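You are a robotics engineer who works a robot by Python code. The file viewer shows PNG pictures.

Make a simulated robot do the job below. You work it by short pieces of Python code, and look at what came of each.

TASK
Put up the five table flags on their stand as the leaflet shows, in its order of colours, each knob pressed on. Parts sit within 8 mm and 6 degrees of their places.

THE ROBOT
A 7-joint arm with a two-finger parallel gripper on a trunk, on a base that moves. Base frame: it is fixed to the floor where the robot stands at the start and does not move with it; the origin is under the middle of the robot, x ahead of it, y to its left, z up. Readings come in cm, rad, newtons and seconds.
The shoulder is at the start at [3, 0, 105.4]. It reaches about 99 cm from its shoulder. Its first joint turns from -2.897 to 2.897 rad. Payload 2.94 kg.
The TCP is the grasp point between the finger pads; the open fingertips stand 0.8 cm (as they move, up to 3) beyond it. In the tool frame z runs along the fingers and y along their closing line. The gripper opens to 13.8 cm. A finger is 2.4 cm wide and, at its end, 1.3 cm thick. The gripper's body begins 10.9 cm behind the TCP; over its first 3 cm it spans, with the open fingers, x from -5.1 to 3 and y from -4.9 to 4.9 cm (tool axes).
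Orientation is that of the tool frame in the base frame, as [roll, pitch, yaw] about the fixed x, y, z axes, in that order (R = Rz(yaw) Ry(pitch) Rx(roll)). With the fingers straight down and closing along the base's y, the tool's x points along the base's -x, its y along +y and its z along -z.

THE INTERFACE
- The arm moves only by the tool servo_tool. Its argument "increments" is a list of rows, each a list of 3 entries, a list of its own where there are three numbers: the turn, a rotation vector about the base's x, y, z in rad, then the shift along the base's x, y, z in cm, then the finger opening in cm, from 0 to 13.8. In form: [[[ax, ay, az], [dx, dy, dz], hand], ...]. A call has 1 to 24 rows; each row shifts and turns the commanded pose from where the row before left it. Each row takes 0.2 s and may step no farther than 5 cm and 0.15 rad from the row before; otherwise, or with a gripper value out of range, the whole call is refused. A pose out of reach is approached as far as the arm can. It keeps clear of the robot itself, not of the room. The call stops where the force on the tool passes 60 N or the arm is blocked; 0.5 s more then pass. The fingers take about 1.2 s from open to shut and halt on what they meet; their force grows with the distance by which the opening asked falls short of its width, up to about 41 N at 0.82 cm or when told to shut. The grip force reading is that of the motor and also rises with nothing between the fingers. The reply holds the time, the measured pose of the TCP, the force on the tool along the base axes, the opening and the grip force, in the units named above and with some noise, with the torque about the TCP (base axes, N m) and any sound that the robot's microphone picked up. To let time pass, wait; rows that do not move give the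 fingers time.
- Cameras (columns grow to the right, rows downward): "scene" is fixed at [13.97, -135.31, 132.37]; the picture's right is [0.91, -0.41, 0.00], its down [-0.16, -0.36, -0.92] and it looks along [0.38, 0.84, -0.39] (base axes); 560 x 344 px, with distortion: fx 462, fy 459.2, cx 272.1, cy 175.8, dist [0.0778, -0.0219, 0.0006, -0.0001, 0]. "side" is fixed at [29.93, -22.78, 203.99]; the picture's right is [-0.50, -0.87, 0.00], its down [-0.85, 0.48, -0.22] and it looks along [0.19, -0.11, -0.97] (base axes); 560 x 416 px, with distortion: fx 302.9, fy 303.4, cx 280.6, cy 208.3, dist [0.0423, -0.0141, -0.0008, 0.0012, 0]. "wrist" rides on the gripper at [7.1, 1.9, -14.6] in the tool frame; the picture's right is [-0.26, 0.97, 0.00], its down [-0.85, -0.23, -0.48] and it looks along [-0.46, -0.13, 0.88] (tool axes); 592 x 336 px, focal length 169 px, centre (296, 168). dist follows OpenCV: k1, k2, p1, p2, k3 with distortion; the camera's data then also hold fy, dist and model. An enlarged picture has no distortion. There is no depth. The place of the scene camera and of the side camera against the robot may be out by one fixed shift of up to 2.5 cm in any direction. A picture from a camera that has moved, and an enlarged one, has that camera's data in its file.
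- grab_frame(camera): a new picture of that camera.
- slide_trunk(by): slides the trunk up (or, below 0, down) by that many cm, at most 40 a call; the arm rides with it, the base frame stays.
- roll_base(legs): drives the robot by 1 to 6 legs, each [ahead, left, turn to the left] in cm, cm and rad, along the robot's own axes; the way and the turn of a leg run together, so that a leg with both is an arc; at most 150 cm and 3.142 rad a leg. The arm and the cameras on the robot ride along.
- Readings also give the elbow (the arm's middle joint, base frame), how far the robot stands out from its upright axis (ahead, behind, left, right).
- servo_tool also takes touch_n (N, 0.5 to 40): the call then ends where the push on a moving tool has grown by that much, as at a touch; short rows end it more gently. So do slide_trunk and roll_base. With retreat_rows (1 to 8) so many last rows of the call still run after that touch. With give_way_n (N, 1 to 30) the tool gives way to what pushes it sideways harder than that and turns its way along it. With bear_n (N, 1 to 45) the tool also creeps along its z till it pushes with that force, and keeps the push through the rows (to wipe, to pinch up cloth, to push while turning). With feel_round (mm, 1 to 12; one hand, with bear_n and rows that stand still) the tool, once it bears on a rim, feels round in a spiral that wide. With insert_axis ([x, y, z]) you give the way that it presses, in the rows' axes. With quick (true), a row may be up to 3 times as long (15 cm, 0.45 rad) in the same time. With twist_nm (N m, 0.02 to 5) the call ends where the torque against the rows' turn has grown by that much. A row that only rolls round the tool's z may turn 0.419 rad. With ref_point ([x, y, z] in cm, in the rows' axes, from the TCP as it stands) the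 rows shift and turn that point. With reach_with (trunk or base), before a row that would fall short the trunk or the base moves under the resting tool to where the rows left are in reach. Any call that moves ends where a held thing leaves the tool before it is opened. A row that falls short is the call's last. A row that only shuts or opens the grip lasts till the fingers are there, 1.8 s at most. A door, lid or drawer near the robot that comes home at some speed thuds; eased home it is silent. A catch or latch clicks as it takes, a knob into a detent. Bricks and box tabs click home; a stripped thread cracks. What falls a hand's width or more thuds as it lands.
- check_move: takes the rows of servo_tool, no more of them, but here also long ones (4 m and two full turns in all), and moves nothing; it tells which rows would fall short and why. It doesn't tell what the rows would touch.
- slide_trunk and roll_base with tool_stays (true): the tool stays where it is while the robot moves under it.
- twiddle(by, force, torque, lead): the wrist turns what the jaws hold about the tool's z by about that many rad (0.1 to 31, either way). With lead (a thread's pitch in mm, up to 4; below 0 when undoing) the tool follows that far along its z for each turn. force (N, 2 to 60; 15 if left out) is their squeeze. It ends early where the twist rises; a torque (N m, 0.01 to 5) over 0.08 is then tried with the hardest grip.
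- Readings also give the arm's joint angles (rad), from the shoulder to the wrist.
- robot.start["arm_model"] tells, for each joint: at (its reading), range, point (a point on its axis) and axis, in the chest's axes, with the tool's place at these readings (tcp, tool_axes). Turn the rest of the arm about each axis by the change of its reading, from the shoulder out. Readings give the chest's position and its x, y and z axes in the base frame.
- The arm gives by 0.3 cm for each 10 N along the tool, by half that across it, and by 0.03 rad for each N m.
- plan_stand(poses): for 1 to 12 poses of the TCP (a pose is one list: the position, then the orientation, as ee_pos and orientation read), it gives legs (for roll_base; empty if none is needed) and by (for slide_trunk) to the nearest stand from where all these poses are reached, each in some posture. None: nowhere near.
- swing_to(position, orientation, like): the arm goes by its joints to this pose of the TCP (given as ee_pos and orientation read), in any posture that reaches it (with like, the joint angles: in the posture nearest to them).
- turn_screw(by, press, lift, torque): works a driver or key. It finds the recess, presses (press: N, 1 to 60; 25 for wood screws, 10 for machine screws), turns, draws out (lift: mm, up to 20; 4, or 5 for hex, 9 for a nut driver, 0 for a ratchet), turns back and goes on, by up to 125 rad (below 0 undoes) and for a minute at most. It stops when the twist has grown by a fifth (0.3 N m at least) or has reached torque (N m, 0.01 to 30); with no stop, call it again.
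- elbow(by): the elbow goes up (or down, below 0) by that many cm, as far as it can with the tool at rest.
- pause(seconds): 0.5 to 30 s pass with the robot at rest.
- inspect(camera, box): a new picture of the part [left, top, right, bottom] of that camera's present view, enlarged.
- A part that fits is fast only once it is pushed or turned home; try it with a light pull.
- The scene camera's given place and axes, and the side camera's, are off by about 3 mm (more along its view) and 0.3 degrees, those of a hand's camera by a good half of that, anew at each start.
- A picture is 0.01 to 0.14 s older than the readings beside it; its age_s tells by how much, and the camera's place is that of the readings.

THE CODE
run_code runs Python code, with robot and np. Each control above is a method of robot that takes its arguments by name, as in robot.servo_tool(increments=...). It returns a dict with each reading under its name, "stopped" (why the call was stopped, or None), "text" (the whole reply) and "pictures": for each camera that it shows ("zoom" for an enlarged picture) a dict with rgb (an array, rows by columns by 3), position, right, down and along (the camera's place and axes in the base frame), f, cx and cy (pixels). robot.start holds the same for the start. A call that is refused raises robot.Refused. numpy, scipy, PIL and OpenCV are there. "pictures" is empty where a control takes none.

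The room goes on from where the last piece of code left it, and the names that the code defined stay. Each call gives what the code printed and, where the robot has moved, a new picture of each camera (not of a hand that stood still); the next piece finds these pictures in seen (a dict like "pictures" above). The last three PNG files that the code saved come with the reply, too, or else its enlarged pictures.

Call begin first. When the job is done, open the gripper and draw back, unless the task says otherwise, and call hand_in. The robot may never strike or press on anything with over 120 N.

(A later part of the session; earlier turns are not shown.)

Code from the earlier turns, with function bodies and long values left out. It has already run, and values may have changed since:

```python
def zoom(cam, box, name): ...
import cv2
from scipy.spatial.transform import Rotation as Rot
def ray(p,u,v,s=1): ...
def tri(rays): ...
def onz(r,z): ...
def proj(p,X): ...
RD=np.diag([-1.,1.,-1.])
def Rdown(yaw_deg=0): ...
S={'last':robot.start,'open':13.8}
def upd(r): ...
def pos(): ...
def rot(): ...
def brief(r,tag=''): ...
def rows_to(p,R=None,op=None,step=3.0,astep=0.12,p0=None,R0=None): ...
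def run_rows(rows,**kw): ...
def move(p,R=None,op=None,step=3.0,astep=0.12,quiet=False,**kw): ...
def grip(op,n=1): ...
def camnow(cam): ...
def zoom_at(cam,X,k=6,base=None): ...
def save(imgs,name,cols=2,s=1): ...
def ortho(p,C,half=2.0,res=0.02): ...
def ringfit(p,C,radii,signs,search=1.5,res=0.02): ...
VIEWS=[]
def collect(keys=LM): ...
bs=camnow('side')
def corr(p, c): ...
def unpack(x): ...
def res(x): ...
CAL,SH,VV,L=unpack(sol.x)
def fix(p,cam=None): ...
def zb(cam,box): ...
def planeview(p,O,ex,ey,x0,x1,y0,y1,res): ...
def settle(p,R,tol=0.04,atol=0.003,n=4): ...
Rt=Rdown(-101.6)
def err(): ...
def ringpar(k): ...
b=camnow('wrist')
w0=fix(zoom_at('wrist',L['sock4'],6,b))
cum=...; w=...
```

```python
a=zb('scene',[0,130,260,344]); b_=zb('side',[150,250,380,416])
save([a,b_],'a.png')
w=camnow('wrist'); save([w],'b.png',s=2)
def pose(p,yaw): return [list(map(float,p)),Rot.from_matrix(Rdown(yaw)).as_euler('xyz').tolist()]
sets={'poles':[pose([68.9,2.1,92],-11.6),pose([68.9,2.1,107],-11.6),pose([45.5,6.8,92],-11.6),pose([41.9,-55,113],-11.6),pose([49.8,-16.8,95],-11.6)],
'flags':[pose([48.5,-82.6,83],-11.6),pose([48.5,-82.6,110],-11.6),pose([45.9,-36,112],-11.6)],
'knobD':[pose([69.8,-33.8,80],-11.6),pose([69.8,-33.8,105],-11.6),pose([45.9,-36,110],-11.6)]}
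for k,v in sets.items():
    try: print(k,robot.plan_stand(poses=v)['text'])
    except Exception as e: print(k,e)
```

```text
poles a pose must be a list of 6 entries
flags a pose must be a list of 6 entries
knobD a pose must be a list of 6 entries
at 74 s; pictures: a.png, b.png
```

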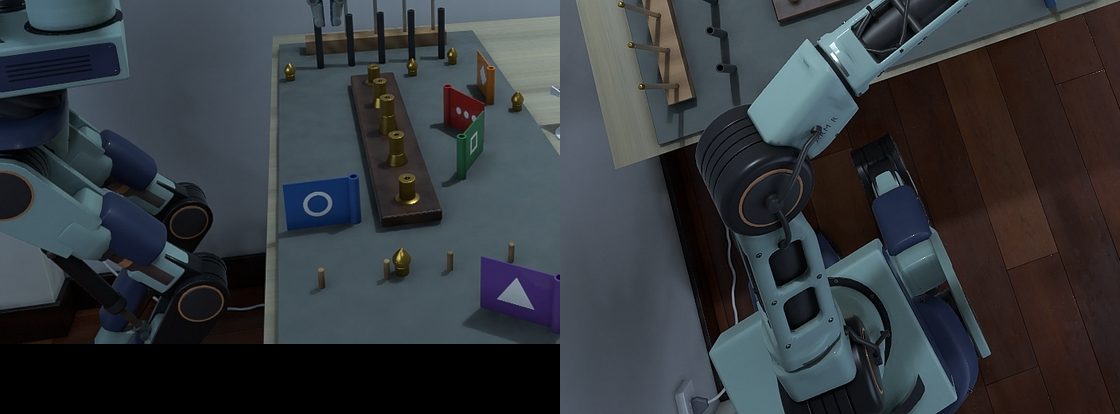

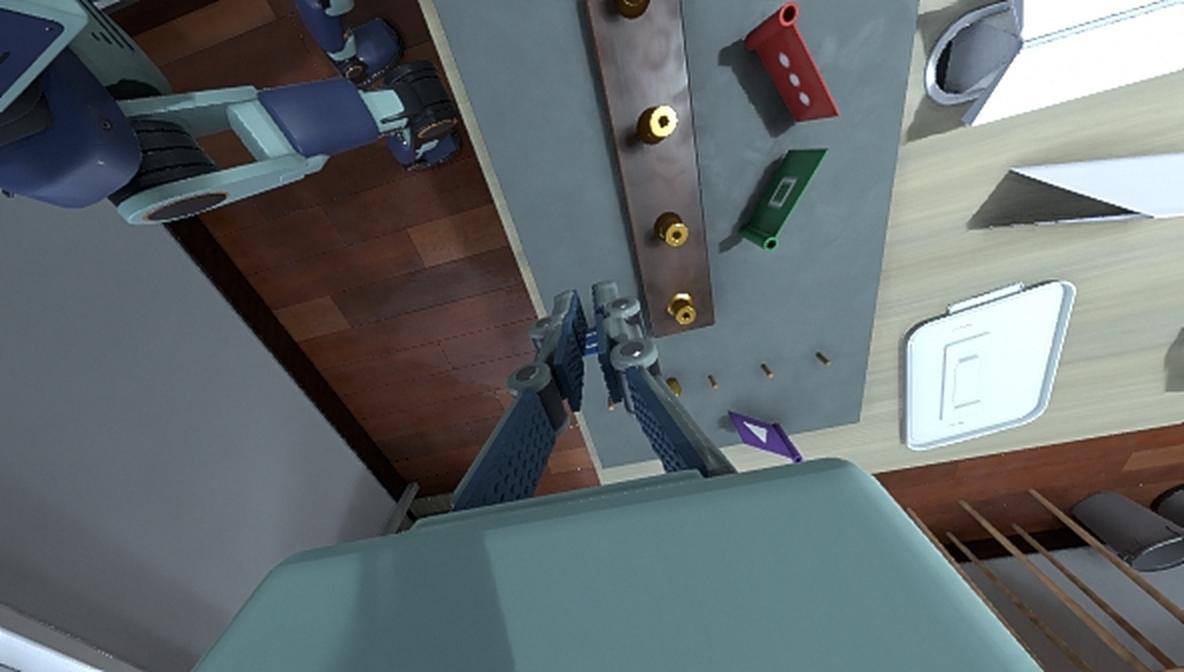

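```python
def pose(p,yaw): return list(map(float,p))+Rot.from_matrix(Rdown(yaw)).as_euler('xyz').tolist()
sets={'poles':[pose([68.9,2.1,92],-11.6),pose([68.9,2.1,107],-11.6),pose([45.5,6.8,92],-11.6),pose([41.9,-55,113],-11.6),pose([49.8,-16.8,95],-11.6)],
'flags':[pose([48.5,-82.6,83],-11.6),pose([48.5,-82.6,110],-11.6),pose([45.9,-36,112],-11.6)],
'knobD':[pose([69.8,-33.8,80],-11.6),pose([69.8,-33.8,105],-11.6),pose([45.9,-36,110],-11.6)]}
for k,v in sets.items():
    try: print(k,robot.plan_stand(poses=v)['text'])
    except Exception as e: print(k,e)
def check(p,R):
    d=np.array(p)-pos(); w=Rot.from_matrix(R@rot().T).as_rotvec()
    return robot.check_move(increments=[[w.tolist(),d.tolist(),S['open']]])['text']
for p in ([68.9,2.1,92],[68.9,2.1,107],[41.9,-55,113],[41.9,-55,95]): print(p,check(p,Rdown(-11.6)))
# table edge and wall
sd_=fix(bs,'side')
for uv in [(172,313),(443,225),(300,271)]: print(onz(ray(sd_,*uv),75.0))
for uv in [(192,310),(212,395)]: print('wall foot',onz(ray(sd_,*uv),5))
```

```text
poles legs: [[15.0, -7.5, 0.0]]
by: 10.0
flags legs: [[7.5, -45.0, 0.0]]
by: 10.0
knobD legs: [[15.0, -15.0, 0.0], [0.0, 0.0, -0.262]]
by: 10.0
[68.9, 2.1, 92] every row is in reach
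[68.9, 2.1, 107] would fall short: row 1 (row 1: the arm is stretched; short by 1.0 cm and 0.017 rad; the last pose is in reach with the trunk moved by 5.0 cm; with reach_with the robot looks for a place from which the rows are in reach)
[41.9, -55, 113] would fall short: row 1 (row 1: joint 6 at its end (1 is at the shoulder); short by 4.7 cm and 0.384 rad; the last pose is in reach with the trunk moved by 15.0 cm; with reach_with the robot looks for a place from which the rows are in reach)
[41.9, -55, 95] every row is in reach
[39.668 22.359 75.   ]
[ 15.111 -92.531  75.   ]
[ 28.368 -30.322  75.   ]
wall foot [40.58  35.258  5.   ]
wall foot [-7.317 45.286  5.   ]
at 74 s; pictures: scene, wrist, side
```

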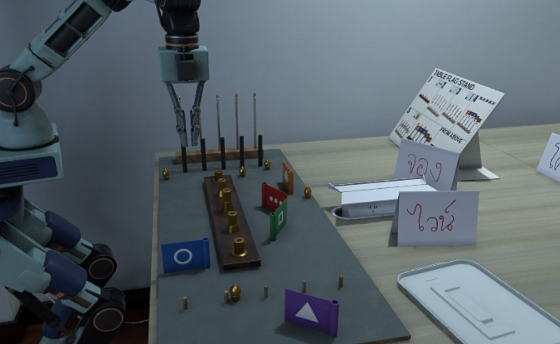

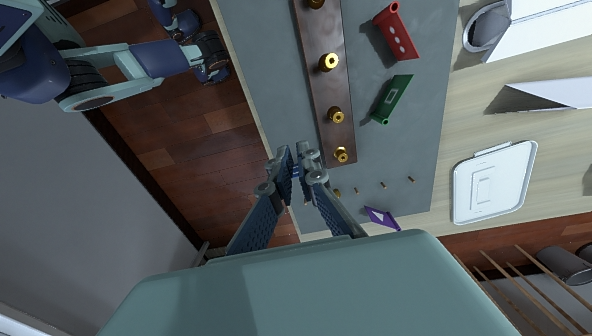

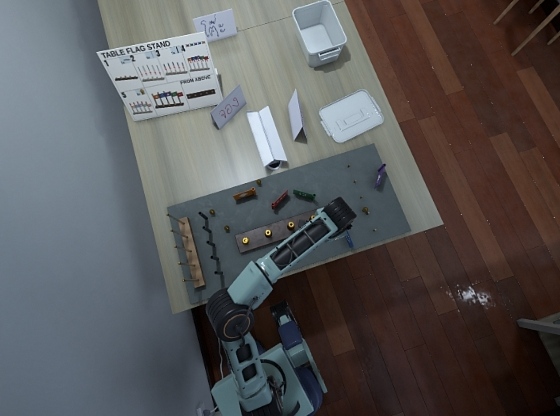

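```python
r=upd(robot.slide_trunk(by=12)); brief(r)
r=upd(robot.roll_base(legs=[[1.6,-11.5,0]])); print(r['text'])
for p in ([68.9,2.1,92],[68.9,2.1,107],[41.9,-55,113],[41.9,-55,95],[67.2,-6.7,87],[45.5,6.8,107]): print(p,check(p,Rdown(-11.6)))
```

```text
t 75.6 pos [35.99, -42.09, 113.85] ori [-3.135, 0.002, 1.372] F [-0.2, -1.1, 0.4] M [-0.01, 0.04, 0.0] op 0.82 gf 0.0 stop None
t: 77.3
ee_pos: [37.56, -53.38, 113.82]
orientation: [-3.135, 0.002, 1.37]
force: [0.1, 0.7, 0.3]
moment: [0.01, 0.0, -0.02]
opening: 0.82
finger_force: 0.2
joint angles: [0.164, 0.812, -1.299, 1.41, 0.773, 1.489, 0.34]
elbow: [30.38, -18.8, 141.47]
trunk travel left (down, up): [-39.4, 6.0]
robot x, y, heading: [1.7, -11.29, -0.005]
stands out: [41.6, 28.3, 28.3, 47.3]
chest position: [1.63, -11.18, 117.45]
chest axes: [[1.0, -0.0014, 0.0001], [0.0014, 1.0, -0.0005], [-0.0001, 0.0005, 1.0]]
[68.9, 2.1, 92] every row is in reach
[68.9, 2.1, 107] every row is in reach
[41.9, -55, 113] every row is in reach
[41.9, -55, 95] every row is in reach
[67.2, -6.7, 87] every row is in reach
[45.5, 6.8, 107] every row is in reach
at 77 s; pictures: scene, wrist, side
```

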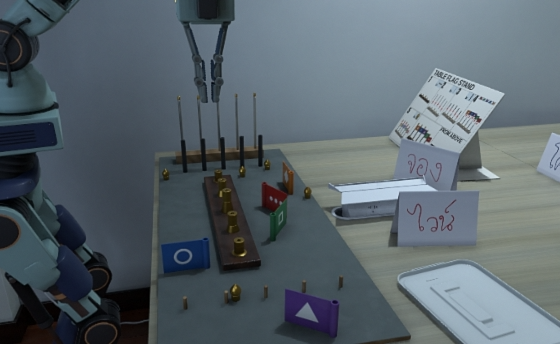

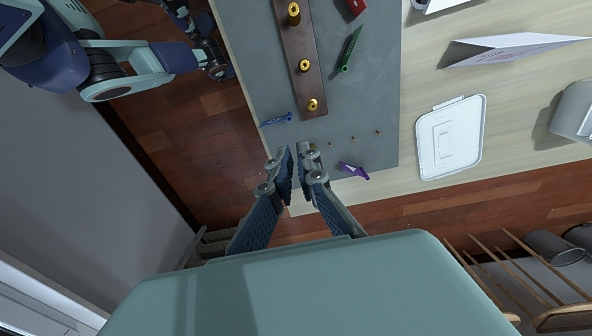

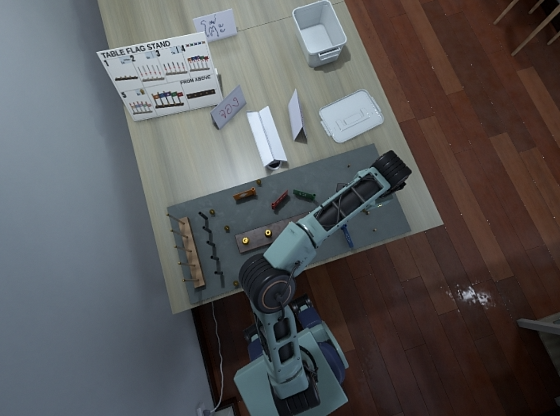

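```python
def camA(p):
    A=np.array([p['right'],p['down'],p['along']],float).T; U,_,Vt=np.linalg.svd(A); return U@Vt
Ms=[v['R'].T@camA(v['base']) for v in VIEWS]+[Rot.from_euler('xyz',robot.start['orientation']).as_matrix().T@camA(robot.start['pictures']['wrist']),rot().T@camA(camnow('wrist'))]
Mm=Rot.from_matrix(Ms).mean().as_matrix(); print(Mm.T)
for M in Ms: print(Rot.from_matrix(M@Mm.T).as_rotvec()*1000)
# nominal: looks along -> from the mount
off=np.array([v['R'].T@(v['base']['position']-v['pos']) for v in VIEWS]); print(off,off.mean(0))
```

```text
[[-0.261  0.965  0.001]
 [-0.849 -0.229 -0.476]
 [-0.46  -0.125  0.879]]
[ 1.576 -0.973  0.919]
[1.52  0.644 1.306]
[-1.935  0.083  0.811]
[ 0.714 -0.743 -1.606]
[ 0.247 -0.064 -1.304]
[-1.487  0.538  1.3  ]
[ 1.208 -0.419 -0.473]
[ 0.016 -0.26  -0.025]
[-1.86   1.194 -0.929]
[[  7.108   1.876 -14.628]
 [  7.095   1.8   -14.615]
 [  6.999   2.155 -14.532]
 [  7.115   2.025 -14.43 ]
 [  7.027   1.928 -14.482]
 [  7.164   1.7   -14.661]
 [  7.212   2.041 -14.654]] [  7.103   1.932 -14.572]
at 77 s; pictures: none, as the robot has not moved
```

```python
CMD={}
def reset_est(): CMD.update(p=pos(),R=rot(),v=0.1**2,vr=0.004**2)
reset_est()
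def run_rows(rows,contact=False,**kw):
    for i in range(0,len(rows),24):
        part=rows[i:i+24]
        r=upd(robot.servo_tool(increments=part,**kw)); S['open']=part[-1][2]
        if r['stopped'] or 'bear_n' in kw or 'give_way_n' in kw:
            R_=CMD['R']; vr=CMD['vr']; reset_est()
            if all(np.linalg.norm(q[0])==0 for q in part) and Rot.from_matrix(R_@rot().T).magnitude()<0.012: CMD['R']=R_; CMD['vr']=vr
            if r['stopped']: break
            continue
        d=sum(np.array(q[1],float) for q in part); CMD['p']=CMD['p']+d; ang=0
        for q in part:
            CMD['R']=Rot.from_rotvec(q[0]).as_matrix()@CMD['R']; ang+=np.linalg.norm(q[0])
        CMD['v']+=(0.001*np.linalg.norm(d))**2+0.01**2
        e=pos()-CMD['p']
        if np.linalg.norm(e)>0.6 and not contact:
            print('  !! pose differs from aim by',e); reset_est()
        elif np.linalg.norm(d)>0.2 and not contact:
            K=CMD['v']/(CMD['v']+0.09**2); CMD['p']=CMD['p']+K*e; CMD['v']*=1-K
        if ang>0.004:
            CMD['vr']+=0.001**2; K=CMD['vr']/(CMD['vr']+0.004**2)
            CMD['R']=Rot.from_rotvec(K*Rot.from_matrix(rot()@CMD['R'].T).as_rotvec()).as_matrix()@CMD['R']; CMD['vr']*=1-K
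    return r
def move(p,R=None,op=None,step=3.0,astep=0.12,quiet=False,ease=True,**kw):
    p=np.array(p,float); d=p-CMD['p']; w=np.zeros(3) if R is None else Rot.from_matrix(R@CMD['R'].T).as_rotvec()
    if np.linalg.norm(w)<0.002: w=np.zeros(3)
    n=int(max(1,np.ceil(np.linalg.norm(d)/step),np.ceil(np.linalg.norm(w)/astep)))
    f=np.ones(n)
    if ease and n>=3: f=np.array([0.35,0.7]+[1]*(n-2)+[0.7,0.35])
    f=f/f.sum(); op=S['open'] if op is None else op
    r=run_rows([[(w*k).tolist(),(d*k).tolist(),float(op)] for k in f],**kw)
    if not quiet or r['stopped']: brief(r,'move')
    return r
def rel(d,**kw): return move(CMD['p']+np.array(d,float),**kw)
def tilt(R): return (Rot.from_matrix(rot()@R.T).as_rotvec()*1000).round(1)
def strip(p,C,z0,z1,half=1.6,res=0.02,zres=None):
    zres=zres or res
    h=np.array(C[:2])-p['position'][:2]; h/=np.linalg.norm(h); n=np.array([h[1],-h[0],0])
    s=np.arange(-round(half/res),round(half/res)+1)*res; zz=np.arange(z1,z0,-zres)
    Sg,Z=np.meshgrid(s,zz); D=np.stack([C[0]+Sg*n[0],C[1]+Sg*n[1],Z],-1)-p['position']
    z=D@p['along']; u=p['cx']+p['f']*(D@p['right'])/z; v=p['cy']+p['f']*(D@p['down'])/z
    return cv2.remap(p['rgb'],u.astype(np.float32),v.astype(np.float32),cv2.INTER_CUBIC),s,zz,n
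def rodfit(p,C,z0,z1,r,search=0.6,maxslope=0.03,pad=1.5):
    im,s,zz,n=strip(p,C,z0,z1,search+r+0.5,0.02,0.05)
    g=cv2.GaussianBlur(np.sqrt(im.astype(np.float32)+3),(0,0),1.0)
    G=np.sqrt(np.linalg.norm(cv2.Sobel(g,cv2.CV_32F,1,0),axis=2)+0.3)
    best=(-1,); zm=(z0+z1)/2; ii=np.arange(len(s),dtype=np.float32)
    for b in np.arange(-maxslope,maxslope+1e-6,0.002):
        mx=(ii[None,:]+(b*(zz-zm)/0.02)[:,None]).astype(np.float32); my=np.repeat(np.arange(len(zz),dtype=np.float32)[:,None],len(s),1)
        prof=cv2.remap(G,mx,my,cv2.INTER_LINEAR,borderMode=cv2.BORDER_REPLICATE).mean(0)
        a=np.arange(-search,search,0.005)
        for rr in (r-0.02,r-0.01,r,r+0.01,r+0.02):
            sc=np.sqrt(np.interp(a-rr,s,prof)*np.interp(a+rr,s,prof)); k=sc.argmax()
            if sc[k]>best[0]: best=(sc[k],a[k],b,rr)
    sc,a,b,rr=best
    zr=max(0.02,(z1-z0+2*pad)/400)
    vis,s2,z2,_=strip(p,C,z0-pad,z1+pad,1.6,0.02,zr)
    for i in range(0,len(z2),6):
        if z0<=z2[i]<=z1:
            for sg in(-1,1): vis[i:i+2,int(round((a+b*(z2[i]-zm)+sg*rr-s2[0])/0.02))]=(0,255,255)
    for zt in range(int(np.ceil(z0-pad)),int(z1+pad)+1):
        i=int(round((z2[0]-zt)/zr)); cv2.line(vis,(0,i),(8,i),(255,255,0)); cv2.putText(vis,str(zt),(10,i+4),0,0.35,(255,255,0))
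    return dict(a=a,b=b,r=rr,zm=zm,n=n,C=np.array(C[:2]),score=sc,vis=vis,cam=p['position'])
def rodxy(fits,z):
    A=[];B=[]
    for f in fits:
        q=f['C']+f['n'][:2]*(f['a']+f['b']*(z-f['zm'])); h=q-f['cam'][:2]; h/=np.linalg.norm(h); n=np.array([h[1],-h[0]]); A.append(n);B.append(n@q)
    return np.linalg.lstsq(np.array(A),np.array(B),rcond=None)[0]
def fs(f): return {k:round(float(f[k]),3) for k in('a','b','r','score')}
RA=Rdown(-11.6)
move([40,-30,113],RA,op=3.5)
POLE=[np.array([45.48,6.87])+i*np.array([5.868,-1.2]) for i in range(5)]
move([*POLE[0],110],RA)
move([*POLE[0],103],RA)
print(tilt(RA),CMD['p'])
c=fix(zoom_at('scene',[*POLE[0],93],6)); w=fix(zoom_at('wrist',[*POLE[0],90],4))
f1=rodfit(c,POLE[0],89,96,0.38); f2=rodfit(w,POLE[0],80,96,0.38); print(fs(f1),fs(f2),rodxy([f1,f2],92),POLE[0])
save([c,w],'a.png'); save([f1['vis'],f2['vis']],'b.png')
```

```text
move t 81.0 pos [40.01, -30.22, 112.91] ori [3.14, 0.003, 2.944] F [0.1, 1.1, -1.0] M [-0.05, 0.04, 0.03] op 3.51 gf 0.0 stop None
move t 84.4 pos [45.42, 7.09, 110.11] ori [-3.141, 0.003, 2.942] F [0.1, 0.5, 0.2] M [-0.01, 0.0, 0.0] op 3.51 gf 0.1 stop None
move t 85.7 pos [45.43, 6.81, 102.89] ori [3.14, 0.003, 2.944] F [0.0, -0.4, -1.0] M [0.01, 0.02, -0.03] op 3.51 gf 0.4 stop None
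[ 1.  -3.3  4.9] [ 45.465   6.851 102.966]
{'a': 0.0, 'b': 0.0, 'r': 0.38, 'score': 1.8} {'a': -0.25, 'b': 0.0, 'r': 0.39, 'score': 3.548} [45.536  7.119] [45.48  6.87]
at 86 s; pictures: scene, wrist, side, a.png, b.png
```

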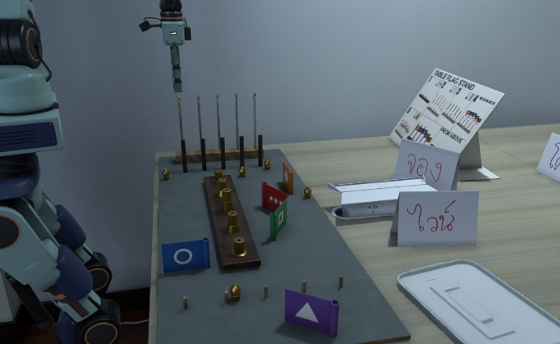

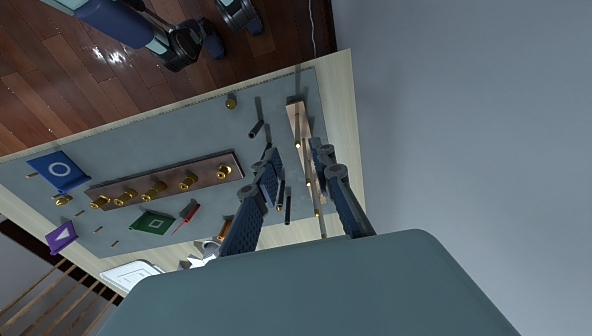

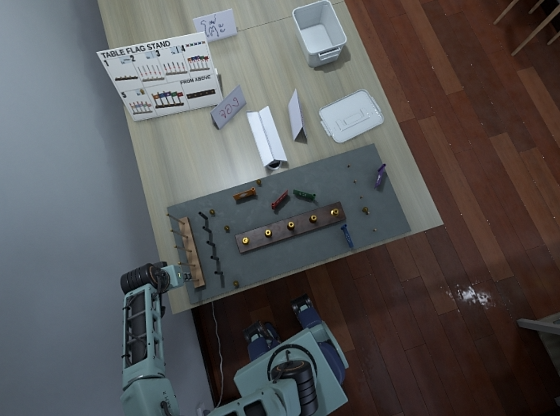

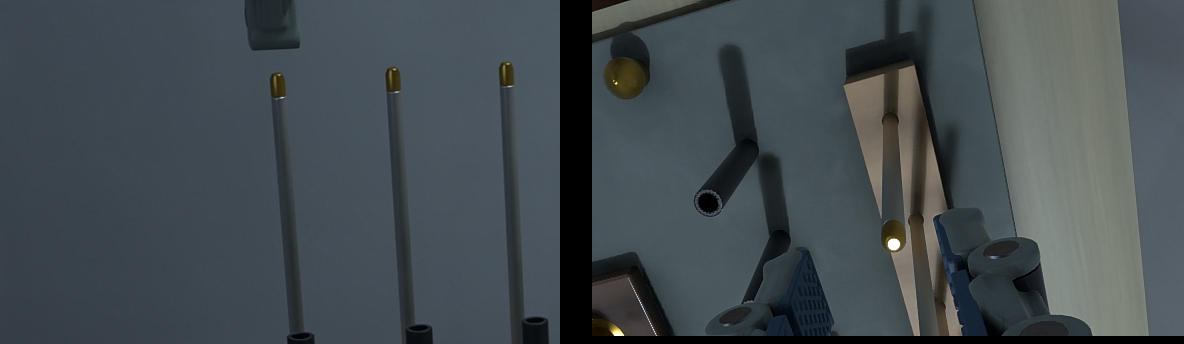

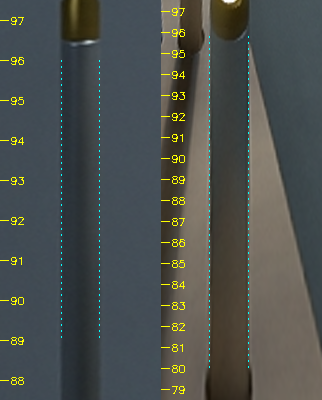

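```python
def uv_(p): return np.round([0.979*p[0]-0.202*p[1],0.202*p[0]+0.979*p[1],p[2]],1)
print(S['last']['text']); print('elbow uv',uv_(S['last']['elbow']))
def locate(keys,show=False,smin=25):
    b=camnow('wrist'); A=[];B=[];vis=[]; bb=fix(b,'wrist')
    for k in keys:
        u,v=proj(b,L[k])
        if not(10<u<580 and 8<v<228): continue
        w=fix(zoom_at('wrist',L[k],6,b)); X,s,im=ringfit(w,L[k],*ringpar(k),search=0.6); vis.append(im)
        if s<smin: continue
        d=X-w['position']; dist=np.linalg.norm(d); d/=dist; M=(np.eye(3)-np.outer(d,d))*30/dist
        A.append(M);B.append(M@(L[k]-X))
        if show: print(k,(X-L[k])[:2],round(s))
    A.append(np.eye(3)*0.1);B.append(np.zeros(3))
    t=np.linalg.lstsq(np.vstack(A),np.concatenate(B),rcond=None)[0]
    tcp=b['position']+t-(camA(b)@Mm.T)@np.array([7.1,1.9,-14.6])
    return t,tcp,vis
t,tcp,vis=locate(['sock1','sock2','sock3','sl1','sl2','sl3','red','green','blue'],True); print('cam corr',t,'tcp by landmarks',tcp,'read',pos(),'cmd',CMD['p'])
save(vis,'a.png',cols=9)
```

```text
t: 85.7
ee_pos: [45.43, 6.81, 102.89]
orientation: [3.14, 0.003, 2.944]
force: [0.0, -0.4, -1.0]
moment: [0.01, 0.02, -0.03]
opening: 3.51
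finger_force: 0.4
joint angles: [-1.234, 0.574, -1.044, 1.918, 0.592, 0.997, 0.115]
elbow: [14.38, 7.5, 146.55]
joints allow a turn about the tool's z of: [3.316, -3.665]
trunk travel left (down, up): [-39.4, 6.0]
robot x, y, heading: [1.7, -11.33, -0.005]
stands out: [49.1, 28.3, 28.3, 28.3]
chest position: [1.58, -11.24, 117.31]
chest axes: [[1.0, -0.0014, -0.0001], [0.0014, 1.0, 0.0], [0.0001, 0.0, 1.0]]
elbow uv [ 12.6  10.2 146.6]
sock1 [0.119 0.104] 87
sock2 [0.074 0.093] 55
sock3 [0.037 0.097] 48
sl1 [0.095 0.124] 60
red [0.096 0.02 ] 68
green [0.059 0.06 ] 52
blue [0.053 0.095] 67
cam corr [-0.07 -0.14 -0.05] tcp by landmarks [ 45.437   6.635 102.849] read [ 45.43   6.81 102.89] cmd [ 45.465   6.851 102.966]
at 86 s; pictures: a.png
```

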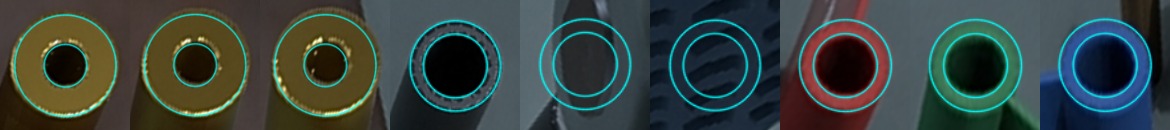

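```python
move([POLE[0][0]+0.03,POLE[0][1]+0.2,92.7],RA,step=2.0,touch_n=5)
def wmeas(z0,z1,r,k=4,zc=None):
    # wrist-camera fit of a rod along the tool axis, in the tool frame (x flipped so that z is up)
    p=robot.inspect(camera='wrist',box=WBOX)['pictures']['zoom']
    q=dict(p); A=RD@Mm; q['right'],q['down'],q['along']=A.T; q['position']=RD@np.array([7.1,1.9,-14.6])
    q=corr(q,CAL['wrist']); return q
WBOX=[222.,110.,370.,194.]
q=wmeas(0,0,0); f=rodfit(q,[0,0],-12,2,0.38); print('before',fs(f)); v1=f['vis']; im1=q['rgb']
grip(1.6); grip(0.9); grip(0.0); r=upd(robot.pause(seconds=0.5)); brief(r); print(r.get('mean force'))
q=wmeas(0,0,0); f=rodfit(q,[0,0],-12,-3,0.38); print('after',fs(f))
c=fix(zoom_at('scene',[*POLE[0],93],6))
save([im1,q,c],'a.png'); save([v1,f['vis']],'b.png')
```

```text
move t 90.3 pos [45.57, 7.07, 92.61] ori [-3.141, -0.001, 2.936] F [0.1, -1.1, -0.1] M [0.01, 0.02, 0.02] op 3.51 gf 0.0 stop None
before {'a': 0.05, 'b': 0.0, 'r': 0.39, 'score': 3.697}
grip t 90.9 pos [45.57, 7.07, 92.61] ori [-3.141, -0.001, 2.936] F [0.4, -0.6, -0.2] M [-0.02, -0.02, 0.04] op 1.63 gf 0.0 stop None
grip t 91.5 pos [45.56, 7.07, 92.61] ori [-3.141, -0.001, 2.936] F [0.4, -1.0, 0.3] M [0.0, 0.01, 0.01] op 0.85 gf 0.3 stop None
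grip t 92.3 pos [45.56, 7.07, 92.6] ori [-3.141, -0.001, 2.936] F [0.4, 0.2, 0.3] M [-0.02, -0.02, 0.01] op 0.84 gf 40.9 stop None
 t 92.8 pos [45.57, 7.07, 92.6] ori [-3.141, -0.001, 2.936] F [0.3, 0.1, -0.3] M [0.03, -0.01, 0.02] op 0.84 gf 40.9 stop None
[0.44, -0.2, -0.31]
after {'a': 0.05, 'b': 0.0, 'r': 0.39, 'score': 3.099}
at 93 s; pictures: scene, wrist, side, a.png, b.png
```

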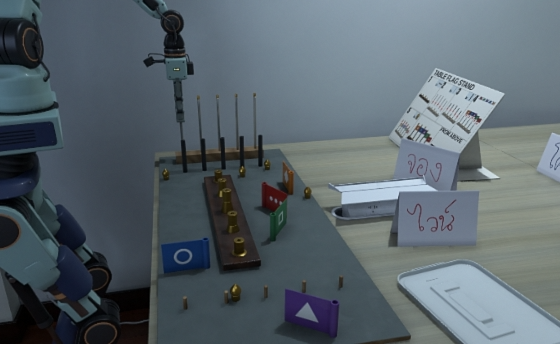

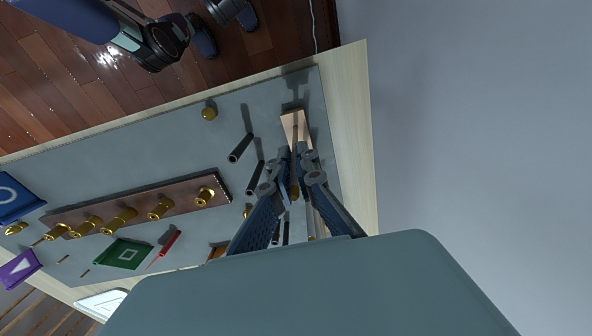

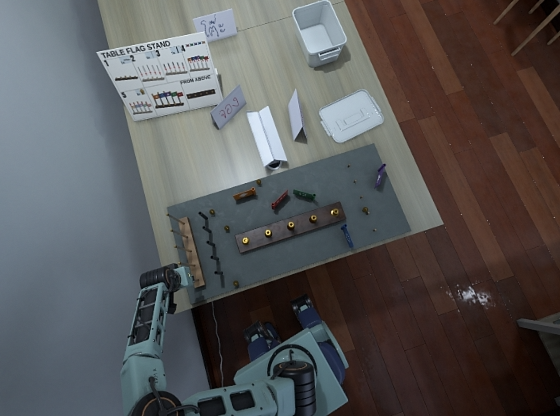

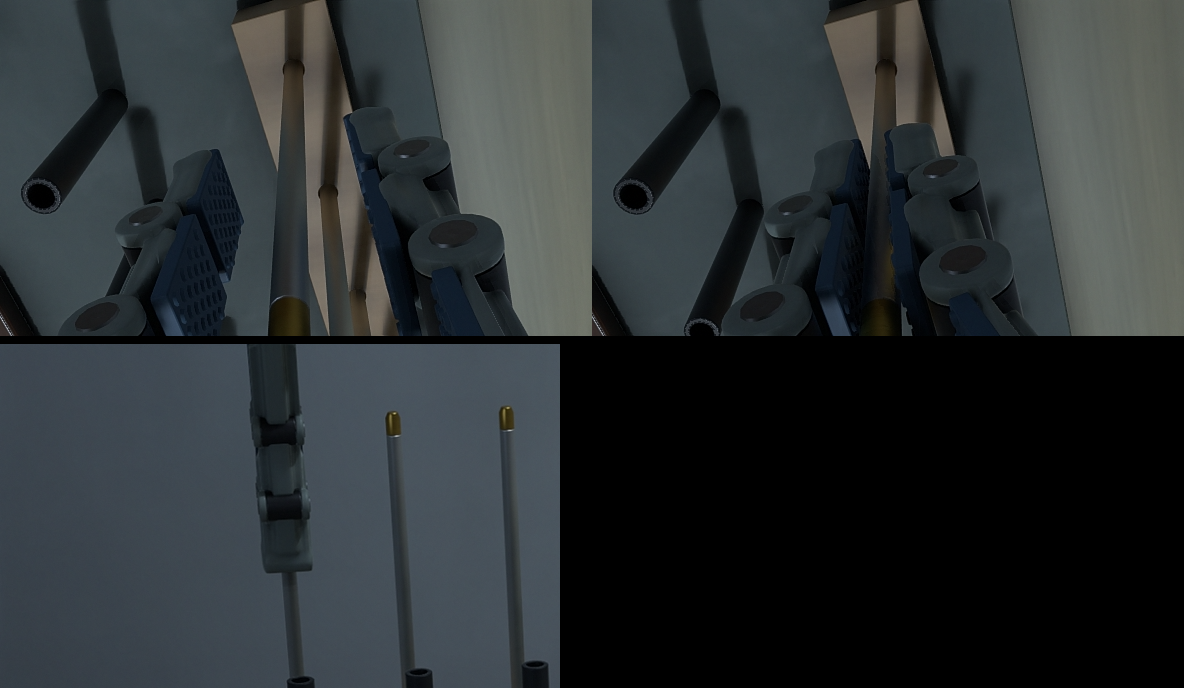

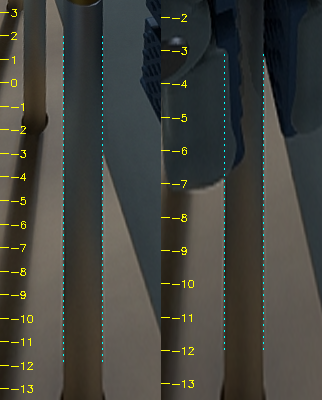

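```python
ZG=pos()[2]; tipoff=97.7-CMD['p'][2]
rel([0,0,4],step=0.8,touch_n=8)
rel([0,0,9.5],step=2.5)
c=fix(zoom_at('scene',pos()-[0,0,12],6))
move([*L['sock1'][:2],CMD['p'][2]],step=2.5)
c2=fix(zoom_at('scene',pos()-[0,0,17],6)); q=wmeas(0,0,0)
f1=rodfit(c2,CMD['p'],CMD['p'][2]-15.5,CMD['p'][2]-10,0.39,pad=2.5); f2=rodfit(q,[0,0],-15,-5,0.39,pad=3); print(fs(f1),fs(f2),CMD['p'])
save([c,c2,q],'a.png'); save([f1['vis'],f2['vis']],'b.png',s=1.5)
```

```text
move t 95.0 pos [45.5, 7.07, 96.67] ori [3.141, 0.001, 2.936] F [-0.1, 0.3, -0.1] M [0.02, 0.01, 0.0] op 0.84 gf 40.6 stop None
move t 96.5 pos [45.66, 6.92, 105.97] ori [-3.141, -0.001, 2.936] F [0.5, 0.2, -0.3] M [0.01, 0.03, 0.0] op 0.84 gf 40.7 stop None
move t 99.4 pos [49.8, -16.76, 106.13] ori [3.141, -0.001, 2.936] F [-0.1, 0.5, -1.3] M [0.01, -0.02, -0.02] op 0.84 gf 41.2 stop None
{'a': 0.01, 'b': 0.0, 'r': 0.41, 'score': 2.346} {'a': 0.05, 'b': 0.0, 'r': 0.39, 'score': 2.937} [ 49.818 -16.767 106.133]
at 99 s; pictures: scene, wrist, side, a.png, b.png
```

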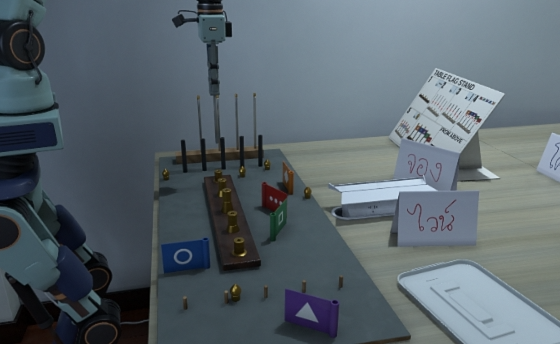

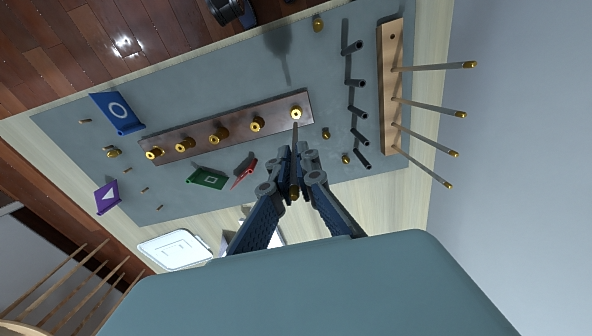

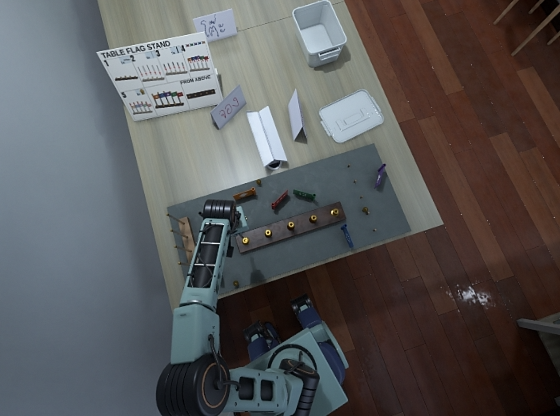

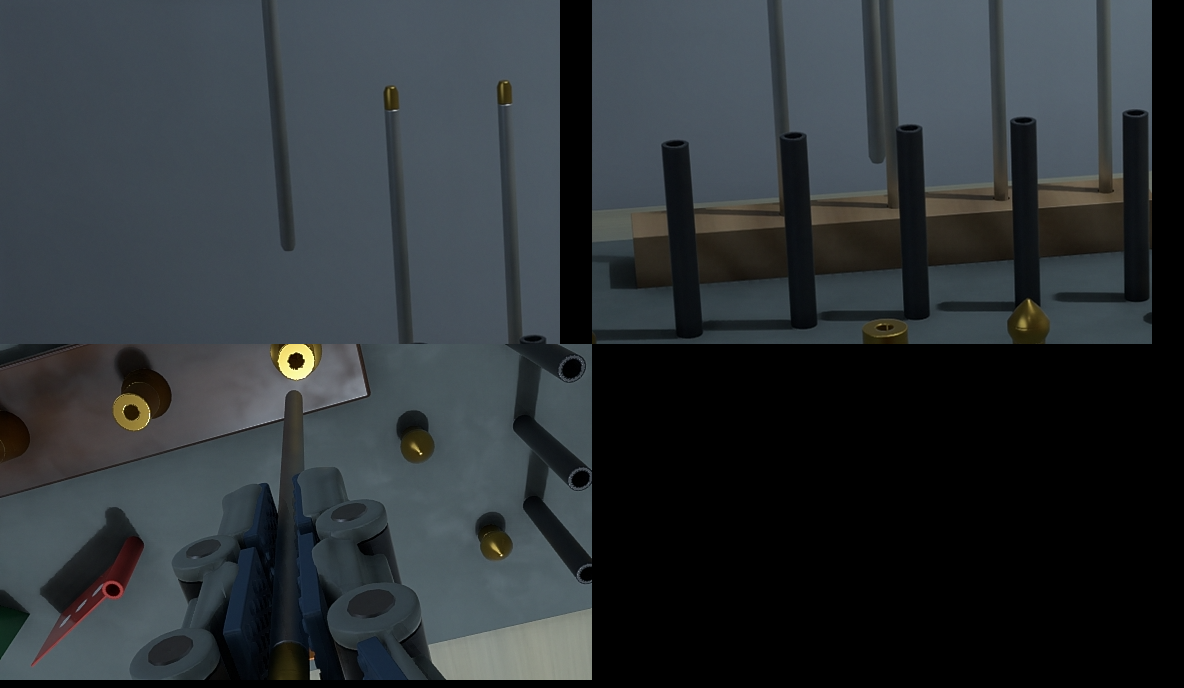

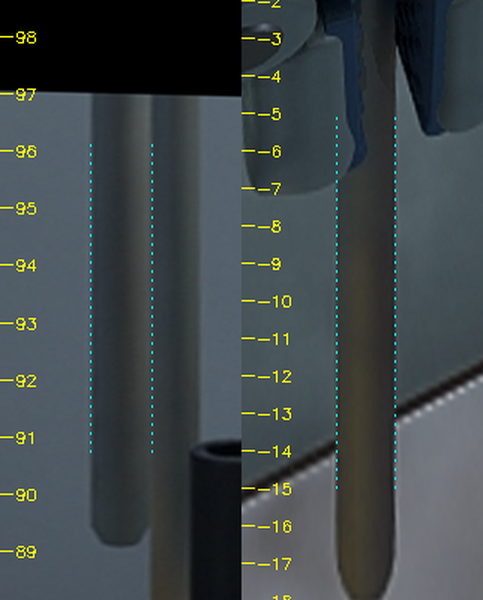

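```python
def pole_off(k,drop,show=True):
    C=L[k]; zb_=CMD['p'][2]-drop
    c=fix(zoom_at('scene',C+[0,0,3],6)); w=fix(zoom_at('wrist',C+[0,0,3],6)); fits=[];vis=[]
    for p,(a,b) in ((c,(0.6,6)),(w,(0.6,7))):
        X,s,im=ringfit(p,C,*ringpar(k),search=0.5); vis.append(im)
        p['position']=p['position']+(C-X)
        f=rodfit(p,C,zb_+a,zb_+b,0.4,search=0.5,maxslope=0.012); fits.append(f); vis.append(f['vis'])
        if show: print('  ',p['cam'],'ring',(X-C)[:2],round(s),fs(f))
    off=rodxy(fits,zb_)-C[:2]
    print('  pole end offset',off)
    save([c,w],'a.png'); save(vis,'b.png',cols=4)
    return off
DROP=16.9
move([*L['sock1'][:2],L['sock1'][2]+DROP+1.5],step=2)
off=pole_off('sock1',DROP)
```

```text
move t 100.9 pos [49.82, -16.74, 99.06] ori [-3.141, -0.001, 2.936] F [-0.7, 0.8, -0.3] M [-0.01, -0.01, -0.01] op 0.84 gf 41.2 stop None
   scene ring [ 0.001 -0.047] 34 {'a': 0.02, 'b': 0.0, 'r': 0.4, 'score': 2.215}
   wrist ring [0.062 0.095] 100 {'a': 0.12, 'b': 0.0, 'r': 0.38, 'score': 5.073}
  pole end offset [-0.018 -0.127]
at 101 s; pictures: scene, wrist, side, a.png, b.png
```

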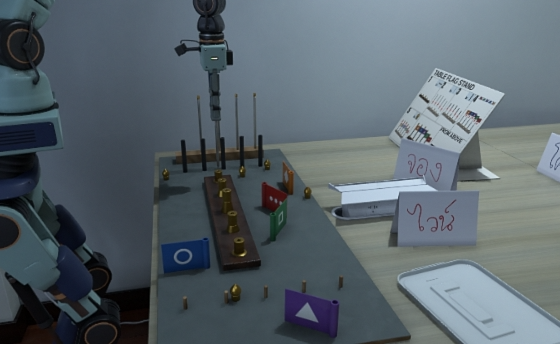

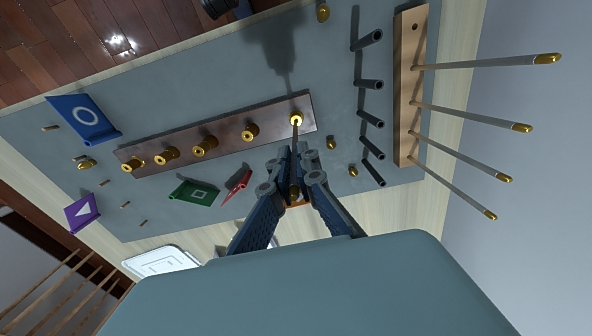

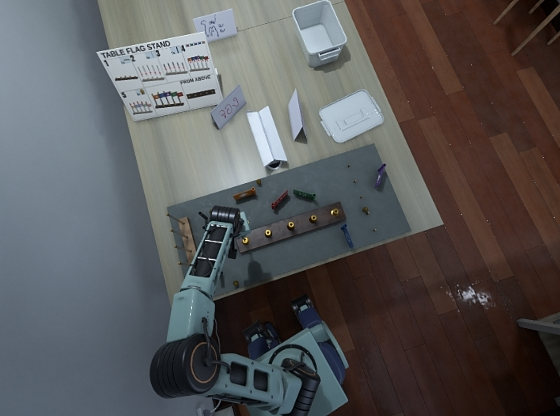

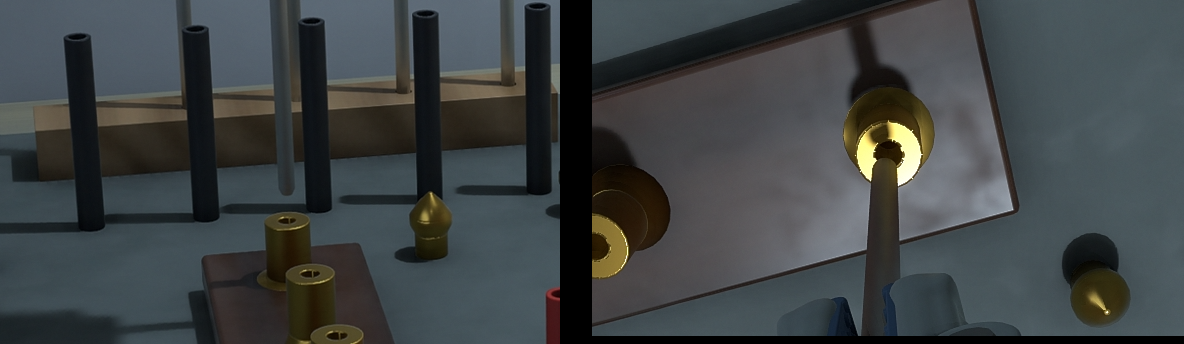

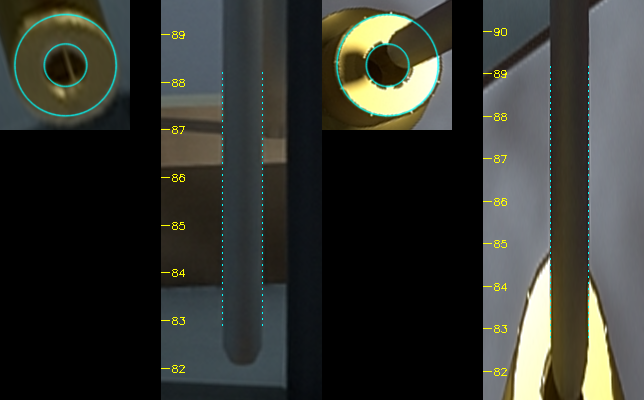

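```python
rel([-off[0],-off[1],-0.9],step=0.5)
def depth(k): return L[k][2]-(pos()[2]-DROP)
r=rel([0,0,-1.6],step=0.2,touch_n=4,ease=False); print('depth',depth('sock1'))
if not r['stopped']:
    r=rel([0,0,-3.0],step=0.25,touch_n=4,ease=False); print('depth',depth('sock1'))
print(r['text'])
c=fix(zoom_at('scene',L['sock1']+[0,0,3],6)); w=fix(zoom_at('wrist',L['sock1']+[0,0,3],6)); save([c,w],'a.png')
```

```text
move t 101.7 pos [49.82, -16.57, 98.24] ori [-3.141, -0.001, 2.936] F [0.9, 0.0, -0.7] M [0.03, 0.0, -0.01] op 0.84 gf 40.9 stop None
move t 103.7 pos [49.83, -16.66, 96.67] ori [-3.141, -0.003, 2.936] F [0.0, 0.4, -0.2] M [0.03, 0.07, 0.03] op 0.84 gf 40.7 stop None
depth 0.963548135490413
move t 106.0 pos [49.79, -16.7, 94.96] ori [3.141, -0.001, 2.936] F [-0.2, 0.6, 0.4] M [0.02, 0.04, 0.0] op 0.84 gf 40.9 stop stopped in row 9: the force on the tool changed by as much as was asked; the commanded pose now lies on the row's line, as far along as the tool got
depth 2.673548135490421
t: 106.0
ee_pos: [49.79, -16.7, 94.96]
orientation: [3.141, -0.001, 2.936]
force: [-0.2, 0.6, 0.4]
moment: [0.02, 0.04, 0.0]
opening: 0.84
finger_force: 40.9
joint angles: [-0.576, 0.716, -0.892, 1.939, 0.742, 0.855, -0.515]
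elbow: [27.29, 0.1, 143.04]
joints allow a turn about the tool's z of: [3.84, -4.014]
trunk travel left (down, up): [-39.4, 6.0]
robot x, y, heading: [1.7, -11.33, -0.005]
stands out: [53.6, 28.3, 28.3, 28.3]
chest position: [1.58, -11.25, 117.37]
chest axes: [[1.0, -0.0014, 0.0001], [0.0014, 1.0, 0.0], [-0.0001, 0.0, 1.0]]
stopped in row 9: the force on the tool changed by as much as was asked; the commanded pose now lies on the row's line, as far along as the tool got
at 106 s; pictures: scene, wrist, side, a.png
```

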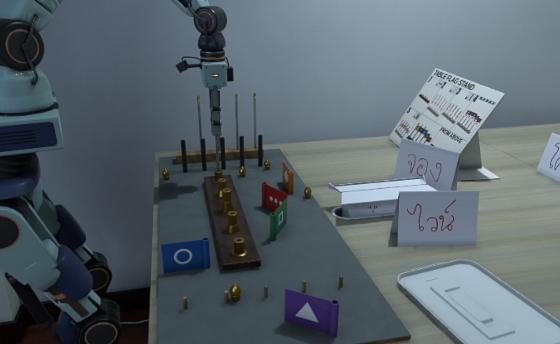

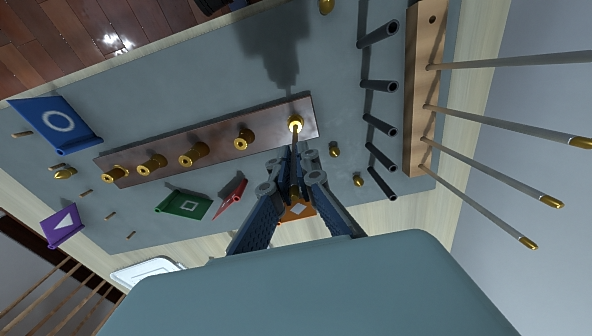

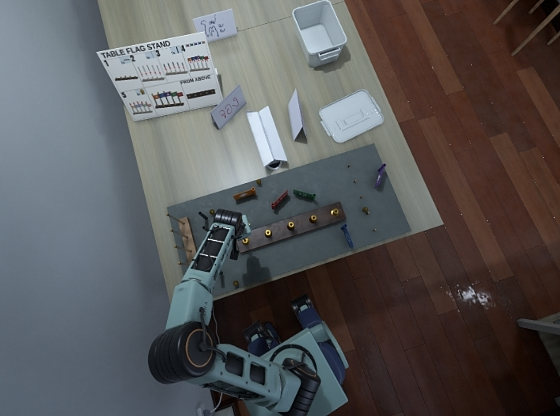

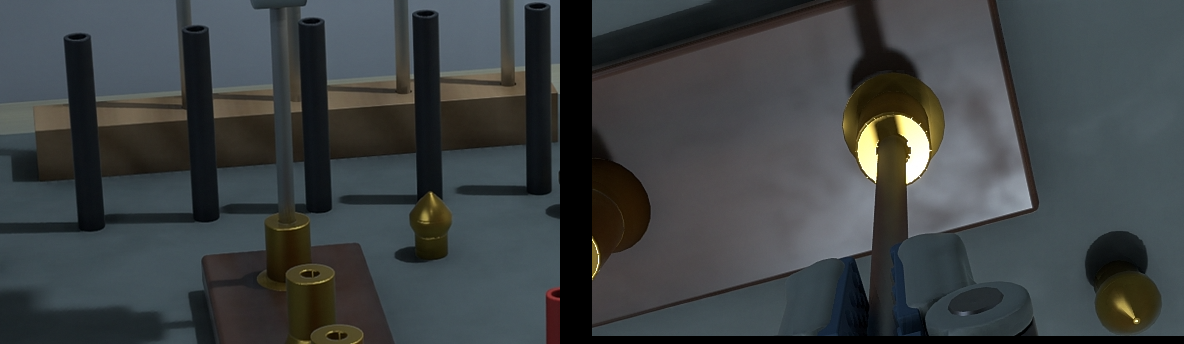

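```python
_run_rows_old=run_rows
def run_rows(rows,contact=False,**kw):
    p0=CMD['p'].copy(); v0=CMD['v']
    r=_run_rows_old(rows,contact=contact,**kw)
    if r['stopped'] and "row's line" in r['stopped']:
        d=sum(np.array(q[1],float) for q in rows)
        if np.linalg.norm(d)>1e-6:
            d/=np.linalg.norm(d); CMD['p']=p0+d*((pos()-p0)@d); CMD['v']=max(v0,0.05**2)
    return r
def brief(r,tag=''):
    std=('t:','ee_pos','orientation','force:','moment','opening','finger_force','joint','elbow','trunk','robot x','stands','chest','stopped','mean force')
    ex=[l for l in r['text'].split('\n') if not l.startswith(std)]
    print(tag,'t',r['t'],'pos',r['ee_pos'],'F',r.get('mean force',r['force']),'M',r['moment'],'op',r['opening'],'gf',r['finger_force'],('STOP '+r['stopped'][:60]) if r['stopped'] else '',*ex)
for i in range(4):
    r=run_rows([[[0,0,0],[0,0,-0.15],0.0]]+[[[0,0,0],[0,0,0],0.0]]*3,contact=True); brief(r); print(depth('sock1'))
    if r['force'][2]>12: break
```

```text
t 106.8 pos [49.8, -16.69, 94.96] F [-0.49, 0.39, 4.92] M [0.05, 0.04, -0.01] op 0.84 gf 40.8 
2.673548135490421
 t 107.7 pos [49.8, -16.7, 94.95] F [-0.57, 0.2, 7.49] M [0.04, 0.07, 0.0] op 0.84 gf 40.8 
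2.683548135490412
 t 108.6 pos [49.8, -16.61, 94.88] F [-0.66, -0.36, 12.15] M [-0.03, 0.05, 0.0] op 0.84 gf 40.7 
2.7535481354904334
at 109 s; pictures: scene, wrist, side
```

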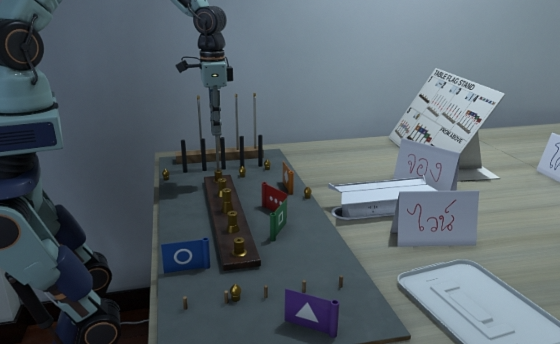

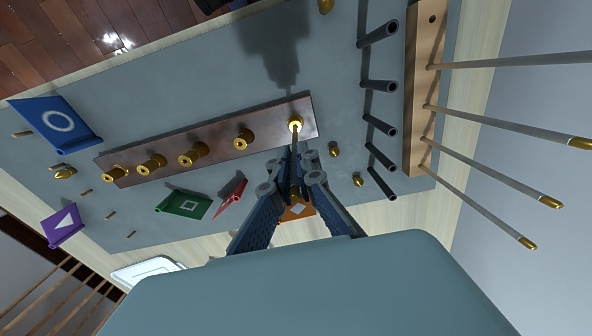

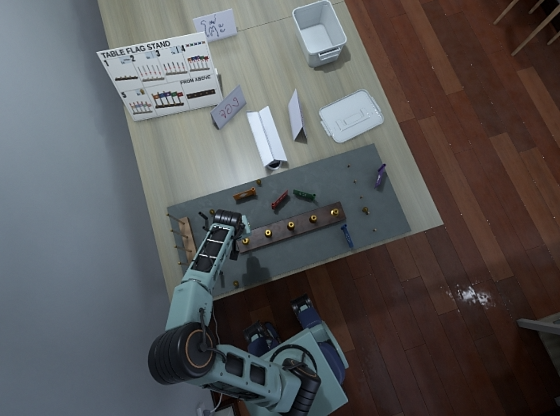

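```python
EU=np.array([np.cos(np.radians(-11.64)),np.sin(np.radians(-11.64))]); EV=np.array([-EU[1],EU[0]])
def xy(u,v): return u*EU+v*EV
def U(p): return float(np.array(p[:2])@EU)
def V(p): return float(np.array(p[:2])@EV)
def release_up(op,z,unload=0.4):
    run_rows([[[0,0,0],[0,0,unload],S['open']]],contact=True)
    grip(op); move([*CMD['p'][:2],z],step=2.5)
def wrist_tool(box=None):
    p=robot.inspect(camera='wrist',box=box or WBOX)['pictures']['zoom']
    q=dict(p); q['right'],q['down'],q['along']=(RD@Mm).T; q['position']=RD@np.array([7.1,1.9,-14.6])
    return corr(q,CAL['wrist'])
def pick_pole(i):
    T=POLE[i]+[0.03,0.2]
    move([*T,107.5],RA,op=3.5,quiet=True)
    r=move([*T,101.5],step=2.5,quiet=True)
    r=move([*T,92.7],step=2.0,touch_n=5); assert not r['stopped']
    q=wrist_tool(); f=rodfit(q,[0,0],-12,2,0.39,maxslope=0.02); print(' pole in hand frame',fs(f))
    if abs(f['a']-0.05)>0.12:
        rel([*(-(f['a']-0.05)*EV),0]); f=rodfit(wrist_tool(),[0,0],-12,2,0.39,maxslope=0.02); print(' again',fs(f))
    grip(1.4); r=grip(0.0); assert 0.6<r['opening']<1.0 and r['finger_force']>30
    drop=(pos()[2]+CMD['p'][2])/2-75.72
    r=rel([0,0,4],step=0.8,touch_n=8); assert not r['stopped']
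    move([*CMD['p'][:2],107.5],step=2.5,quiet=True)
    return drop
def carry_pole(k,drop):
    z=107.5; u0=U(CMD['p'])
    move([*xy(u0,8),z],quiet=True); move([*xy(44,2),z],quiet=True); move([*xy(44,V(L[k])),z],quiet=True)
    move([*L[k][:2],z],step=2.5,quiet=True)
    move([L[k][0],L[k][1]+0.1,L[k][2]+drop+1.5],step=2)
release_up(3.5,107.5)
DROP=pick_pole(1); print(DROP)
carry_pole('sock2',DROP)
off=pole_off('sock2',DROP)
```

```text
grip t 109.8 pos [49.7, -16.53, 94.8] F [-0.08, -0.04, 0.87] M [-0.01, -0.03, 0.0] op 3.59 gf 0.0 
move t 111.9 pos [49.89, -16.49, 107.46] F [-0.5, 0.3, -0.4] M [-0.01, 0.03, 0.01] op 3.59 gf 0.3 
move t 119.5 pos [51.26, 5.84, 92.76] F [-0.3, -0.3, 0.6] M [0.01, -0.03, -0.01] op 3.59 gf 0.0 
 pole in hand frame {'a': -0.13, 'b': -0.0, 'r': 0.39, 'score': 3.598}
move t 120.0 pos [51.47, 5.84, 92.56] F [-0.2, 0.8, -0.4] M [-0.07, 0.02, 0.01] op 3.59 gf 0.0 
 again {'a': 0.08, 'b': -0.0, 'r': 0.4, 'score': 3.571}
grip t 120.8 pos [51.46, 5.84, 92.56] F [-0.16, -0.07, 0.01] M [-0.02, 0.05, -0.01] op 1.32 gf 0.1 
grip t 121.6 pos [51.46, 5.84, 92.55] F [-0.29, -0.22, 0.21] M [0.01, -0.02, -0.01] op 0.81 gf 40.8 
move t 123.7 pos [51.43, 6.15, 96.73] F [-0.4, 0.3, -0.6] M [-0.03, -0.01, 0.02] op 0.81 gf 40.3 
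16.912137051315966
move t 134.0 pos [47.7, -26.26, 100.5] F [-0.2, -0.2, 0.1] M [0.0, 0.01, 0.0] op 0.81 gf 41.0 
   scene ring [ 0.02  -0.011] 37 {'a': -0.11, 'b': 0.0, 'r': 0.41, 'score': 2.781}
   wrist ring [-0.092  0.145] 105 {'a': 0.11, 'b': 0.0, 'r': 0.39, 'score': 4.388}
  pole end offset [-0.132 -0.053]
at 134 s; pictures: scene, wrist, side, a.png, b.png
```

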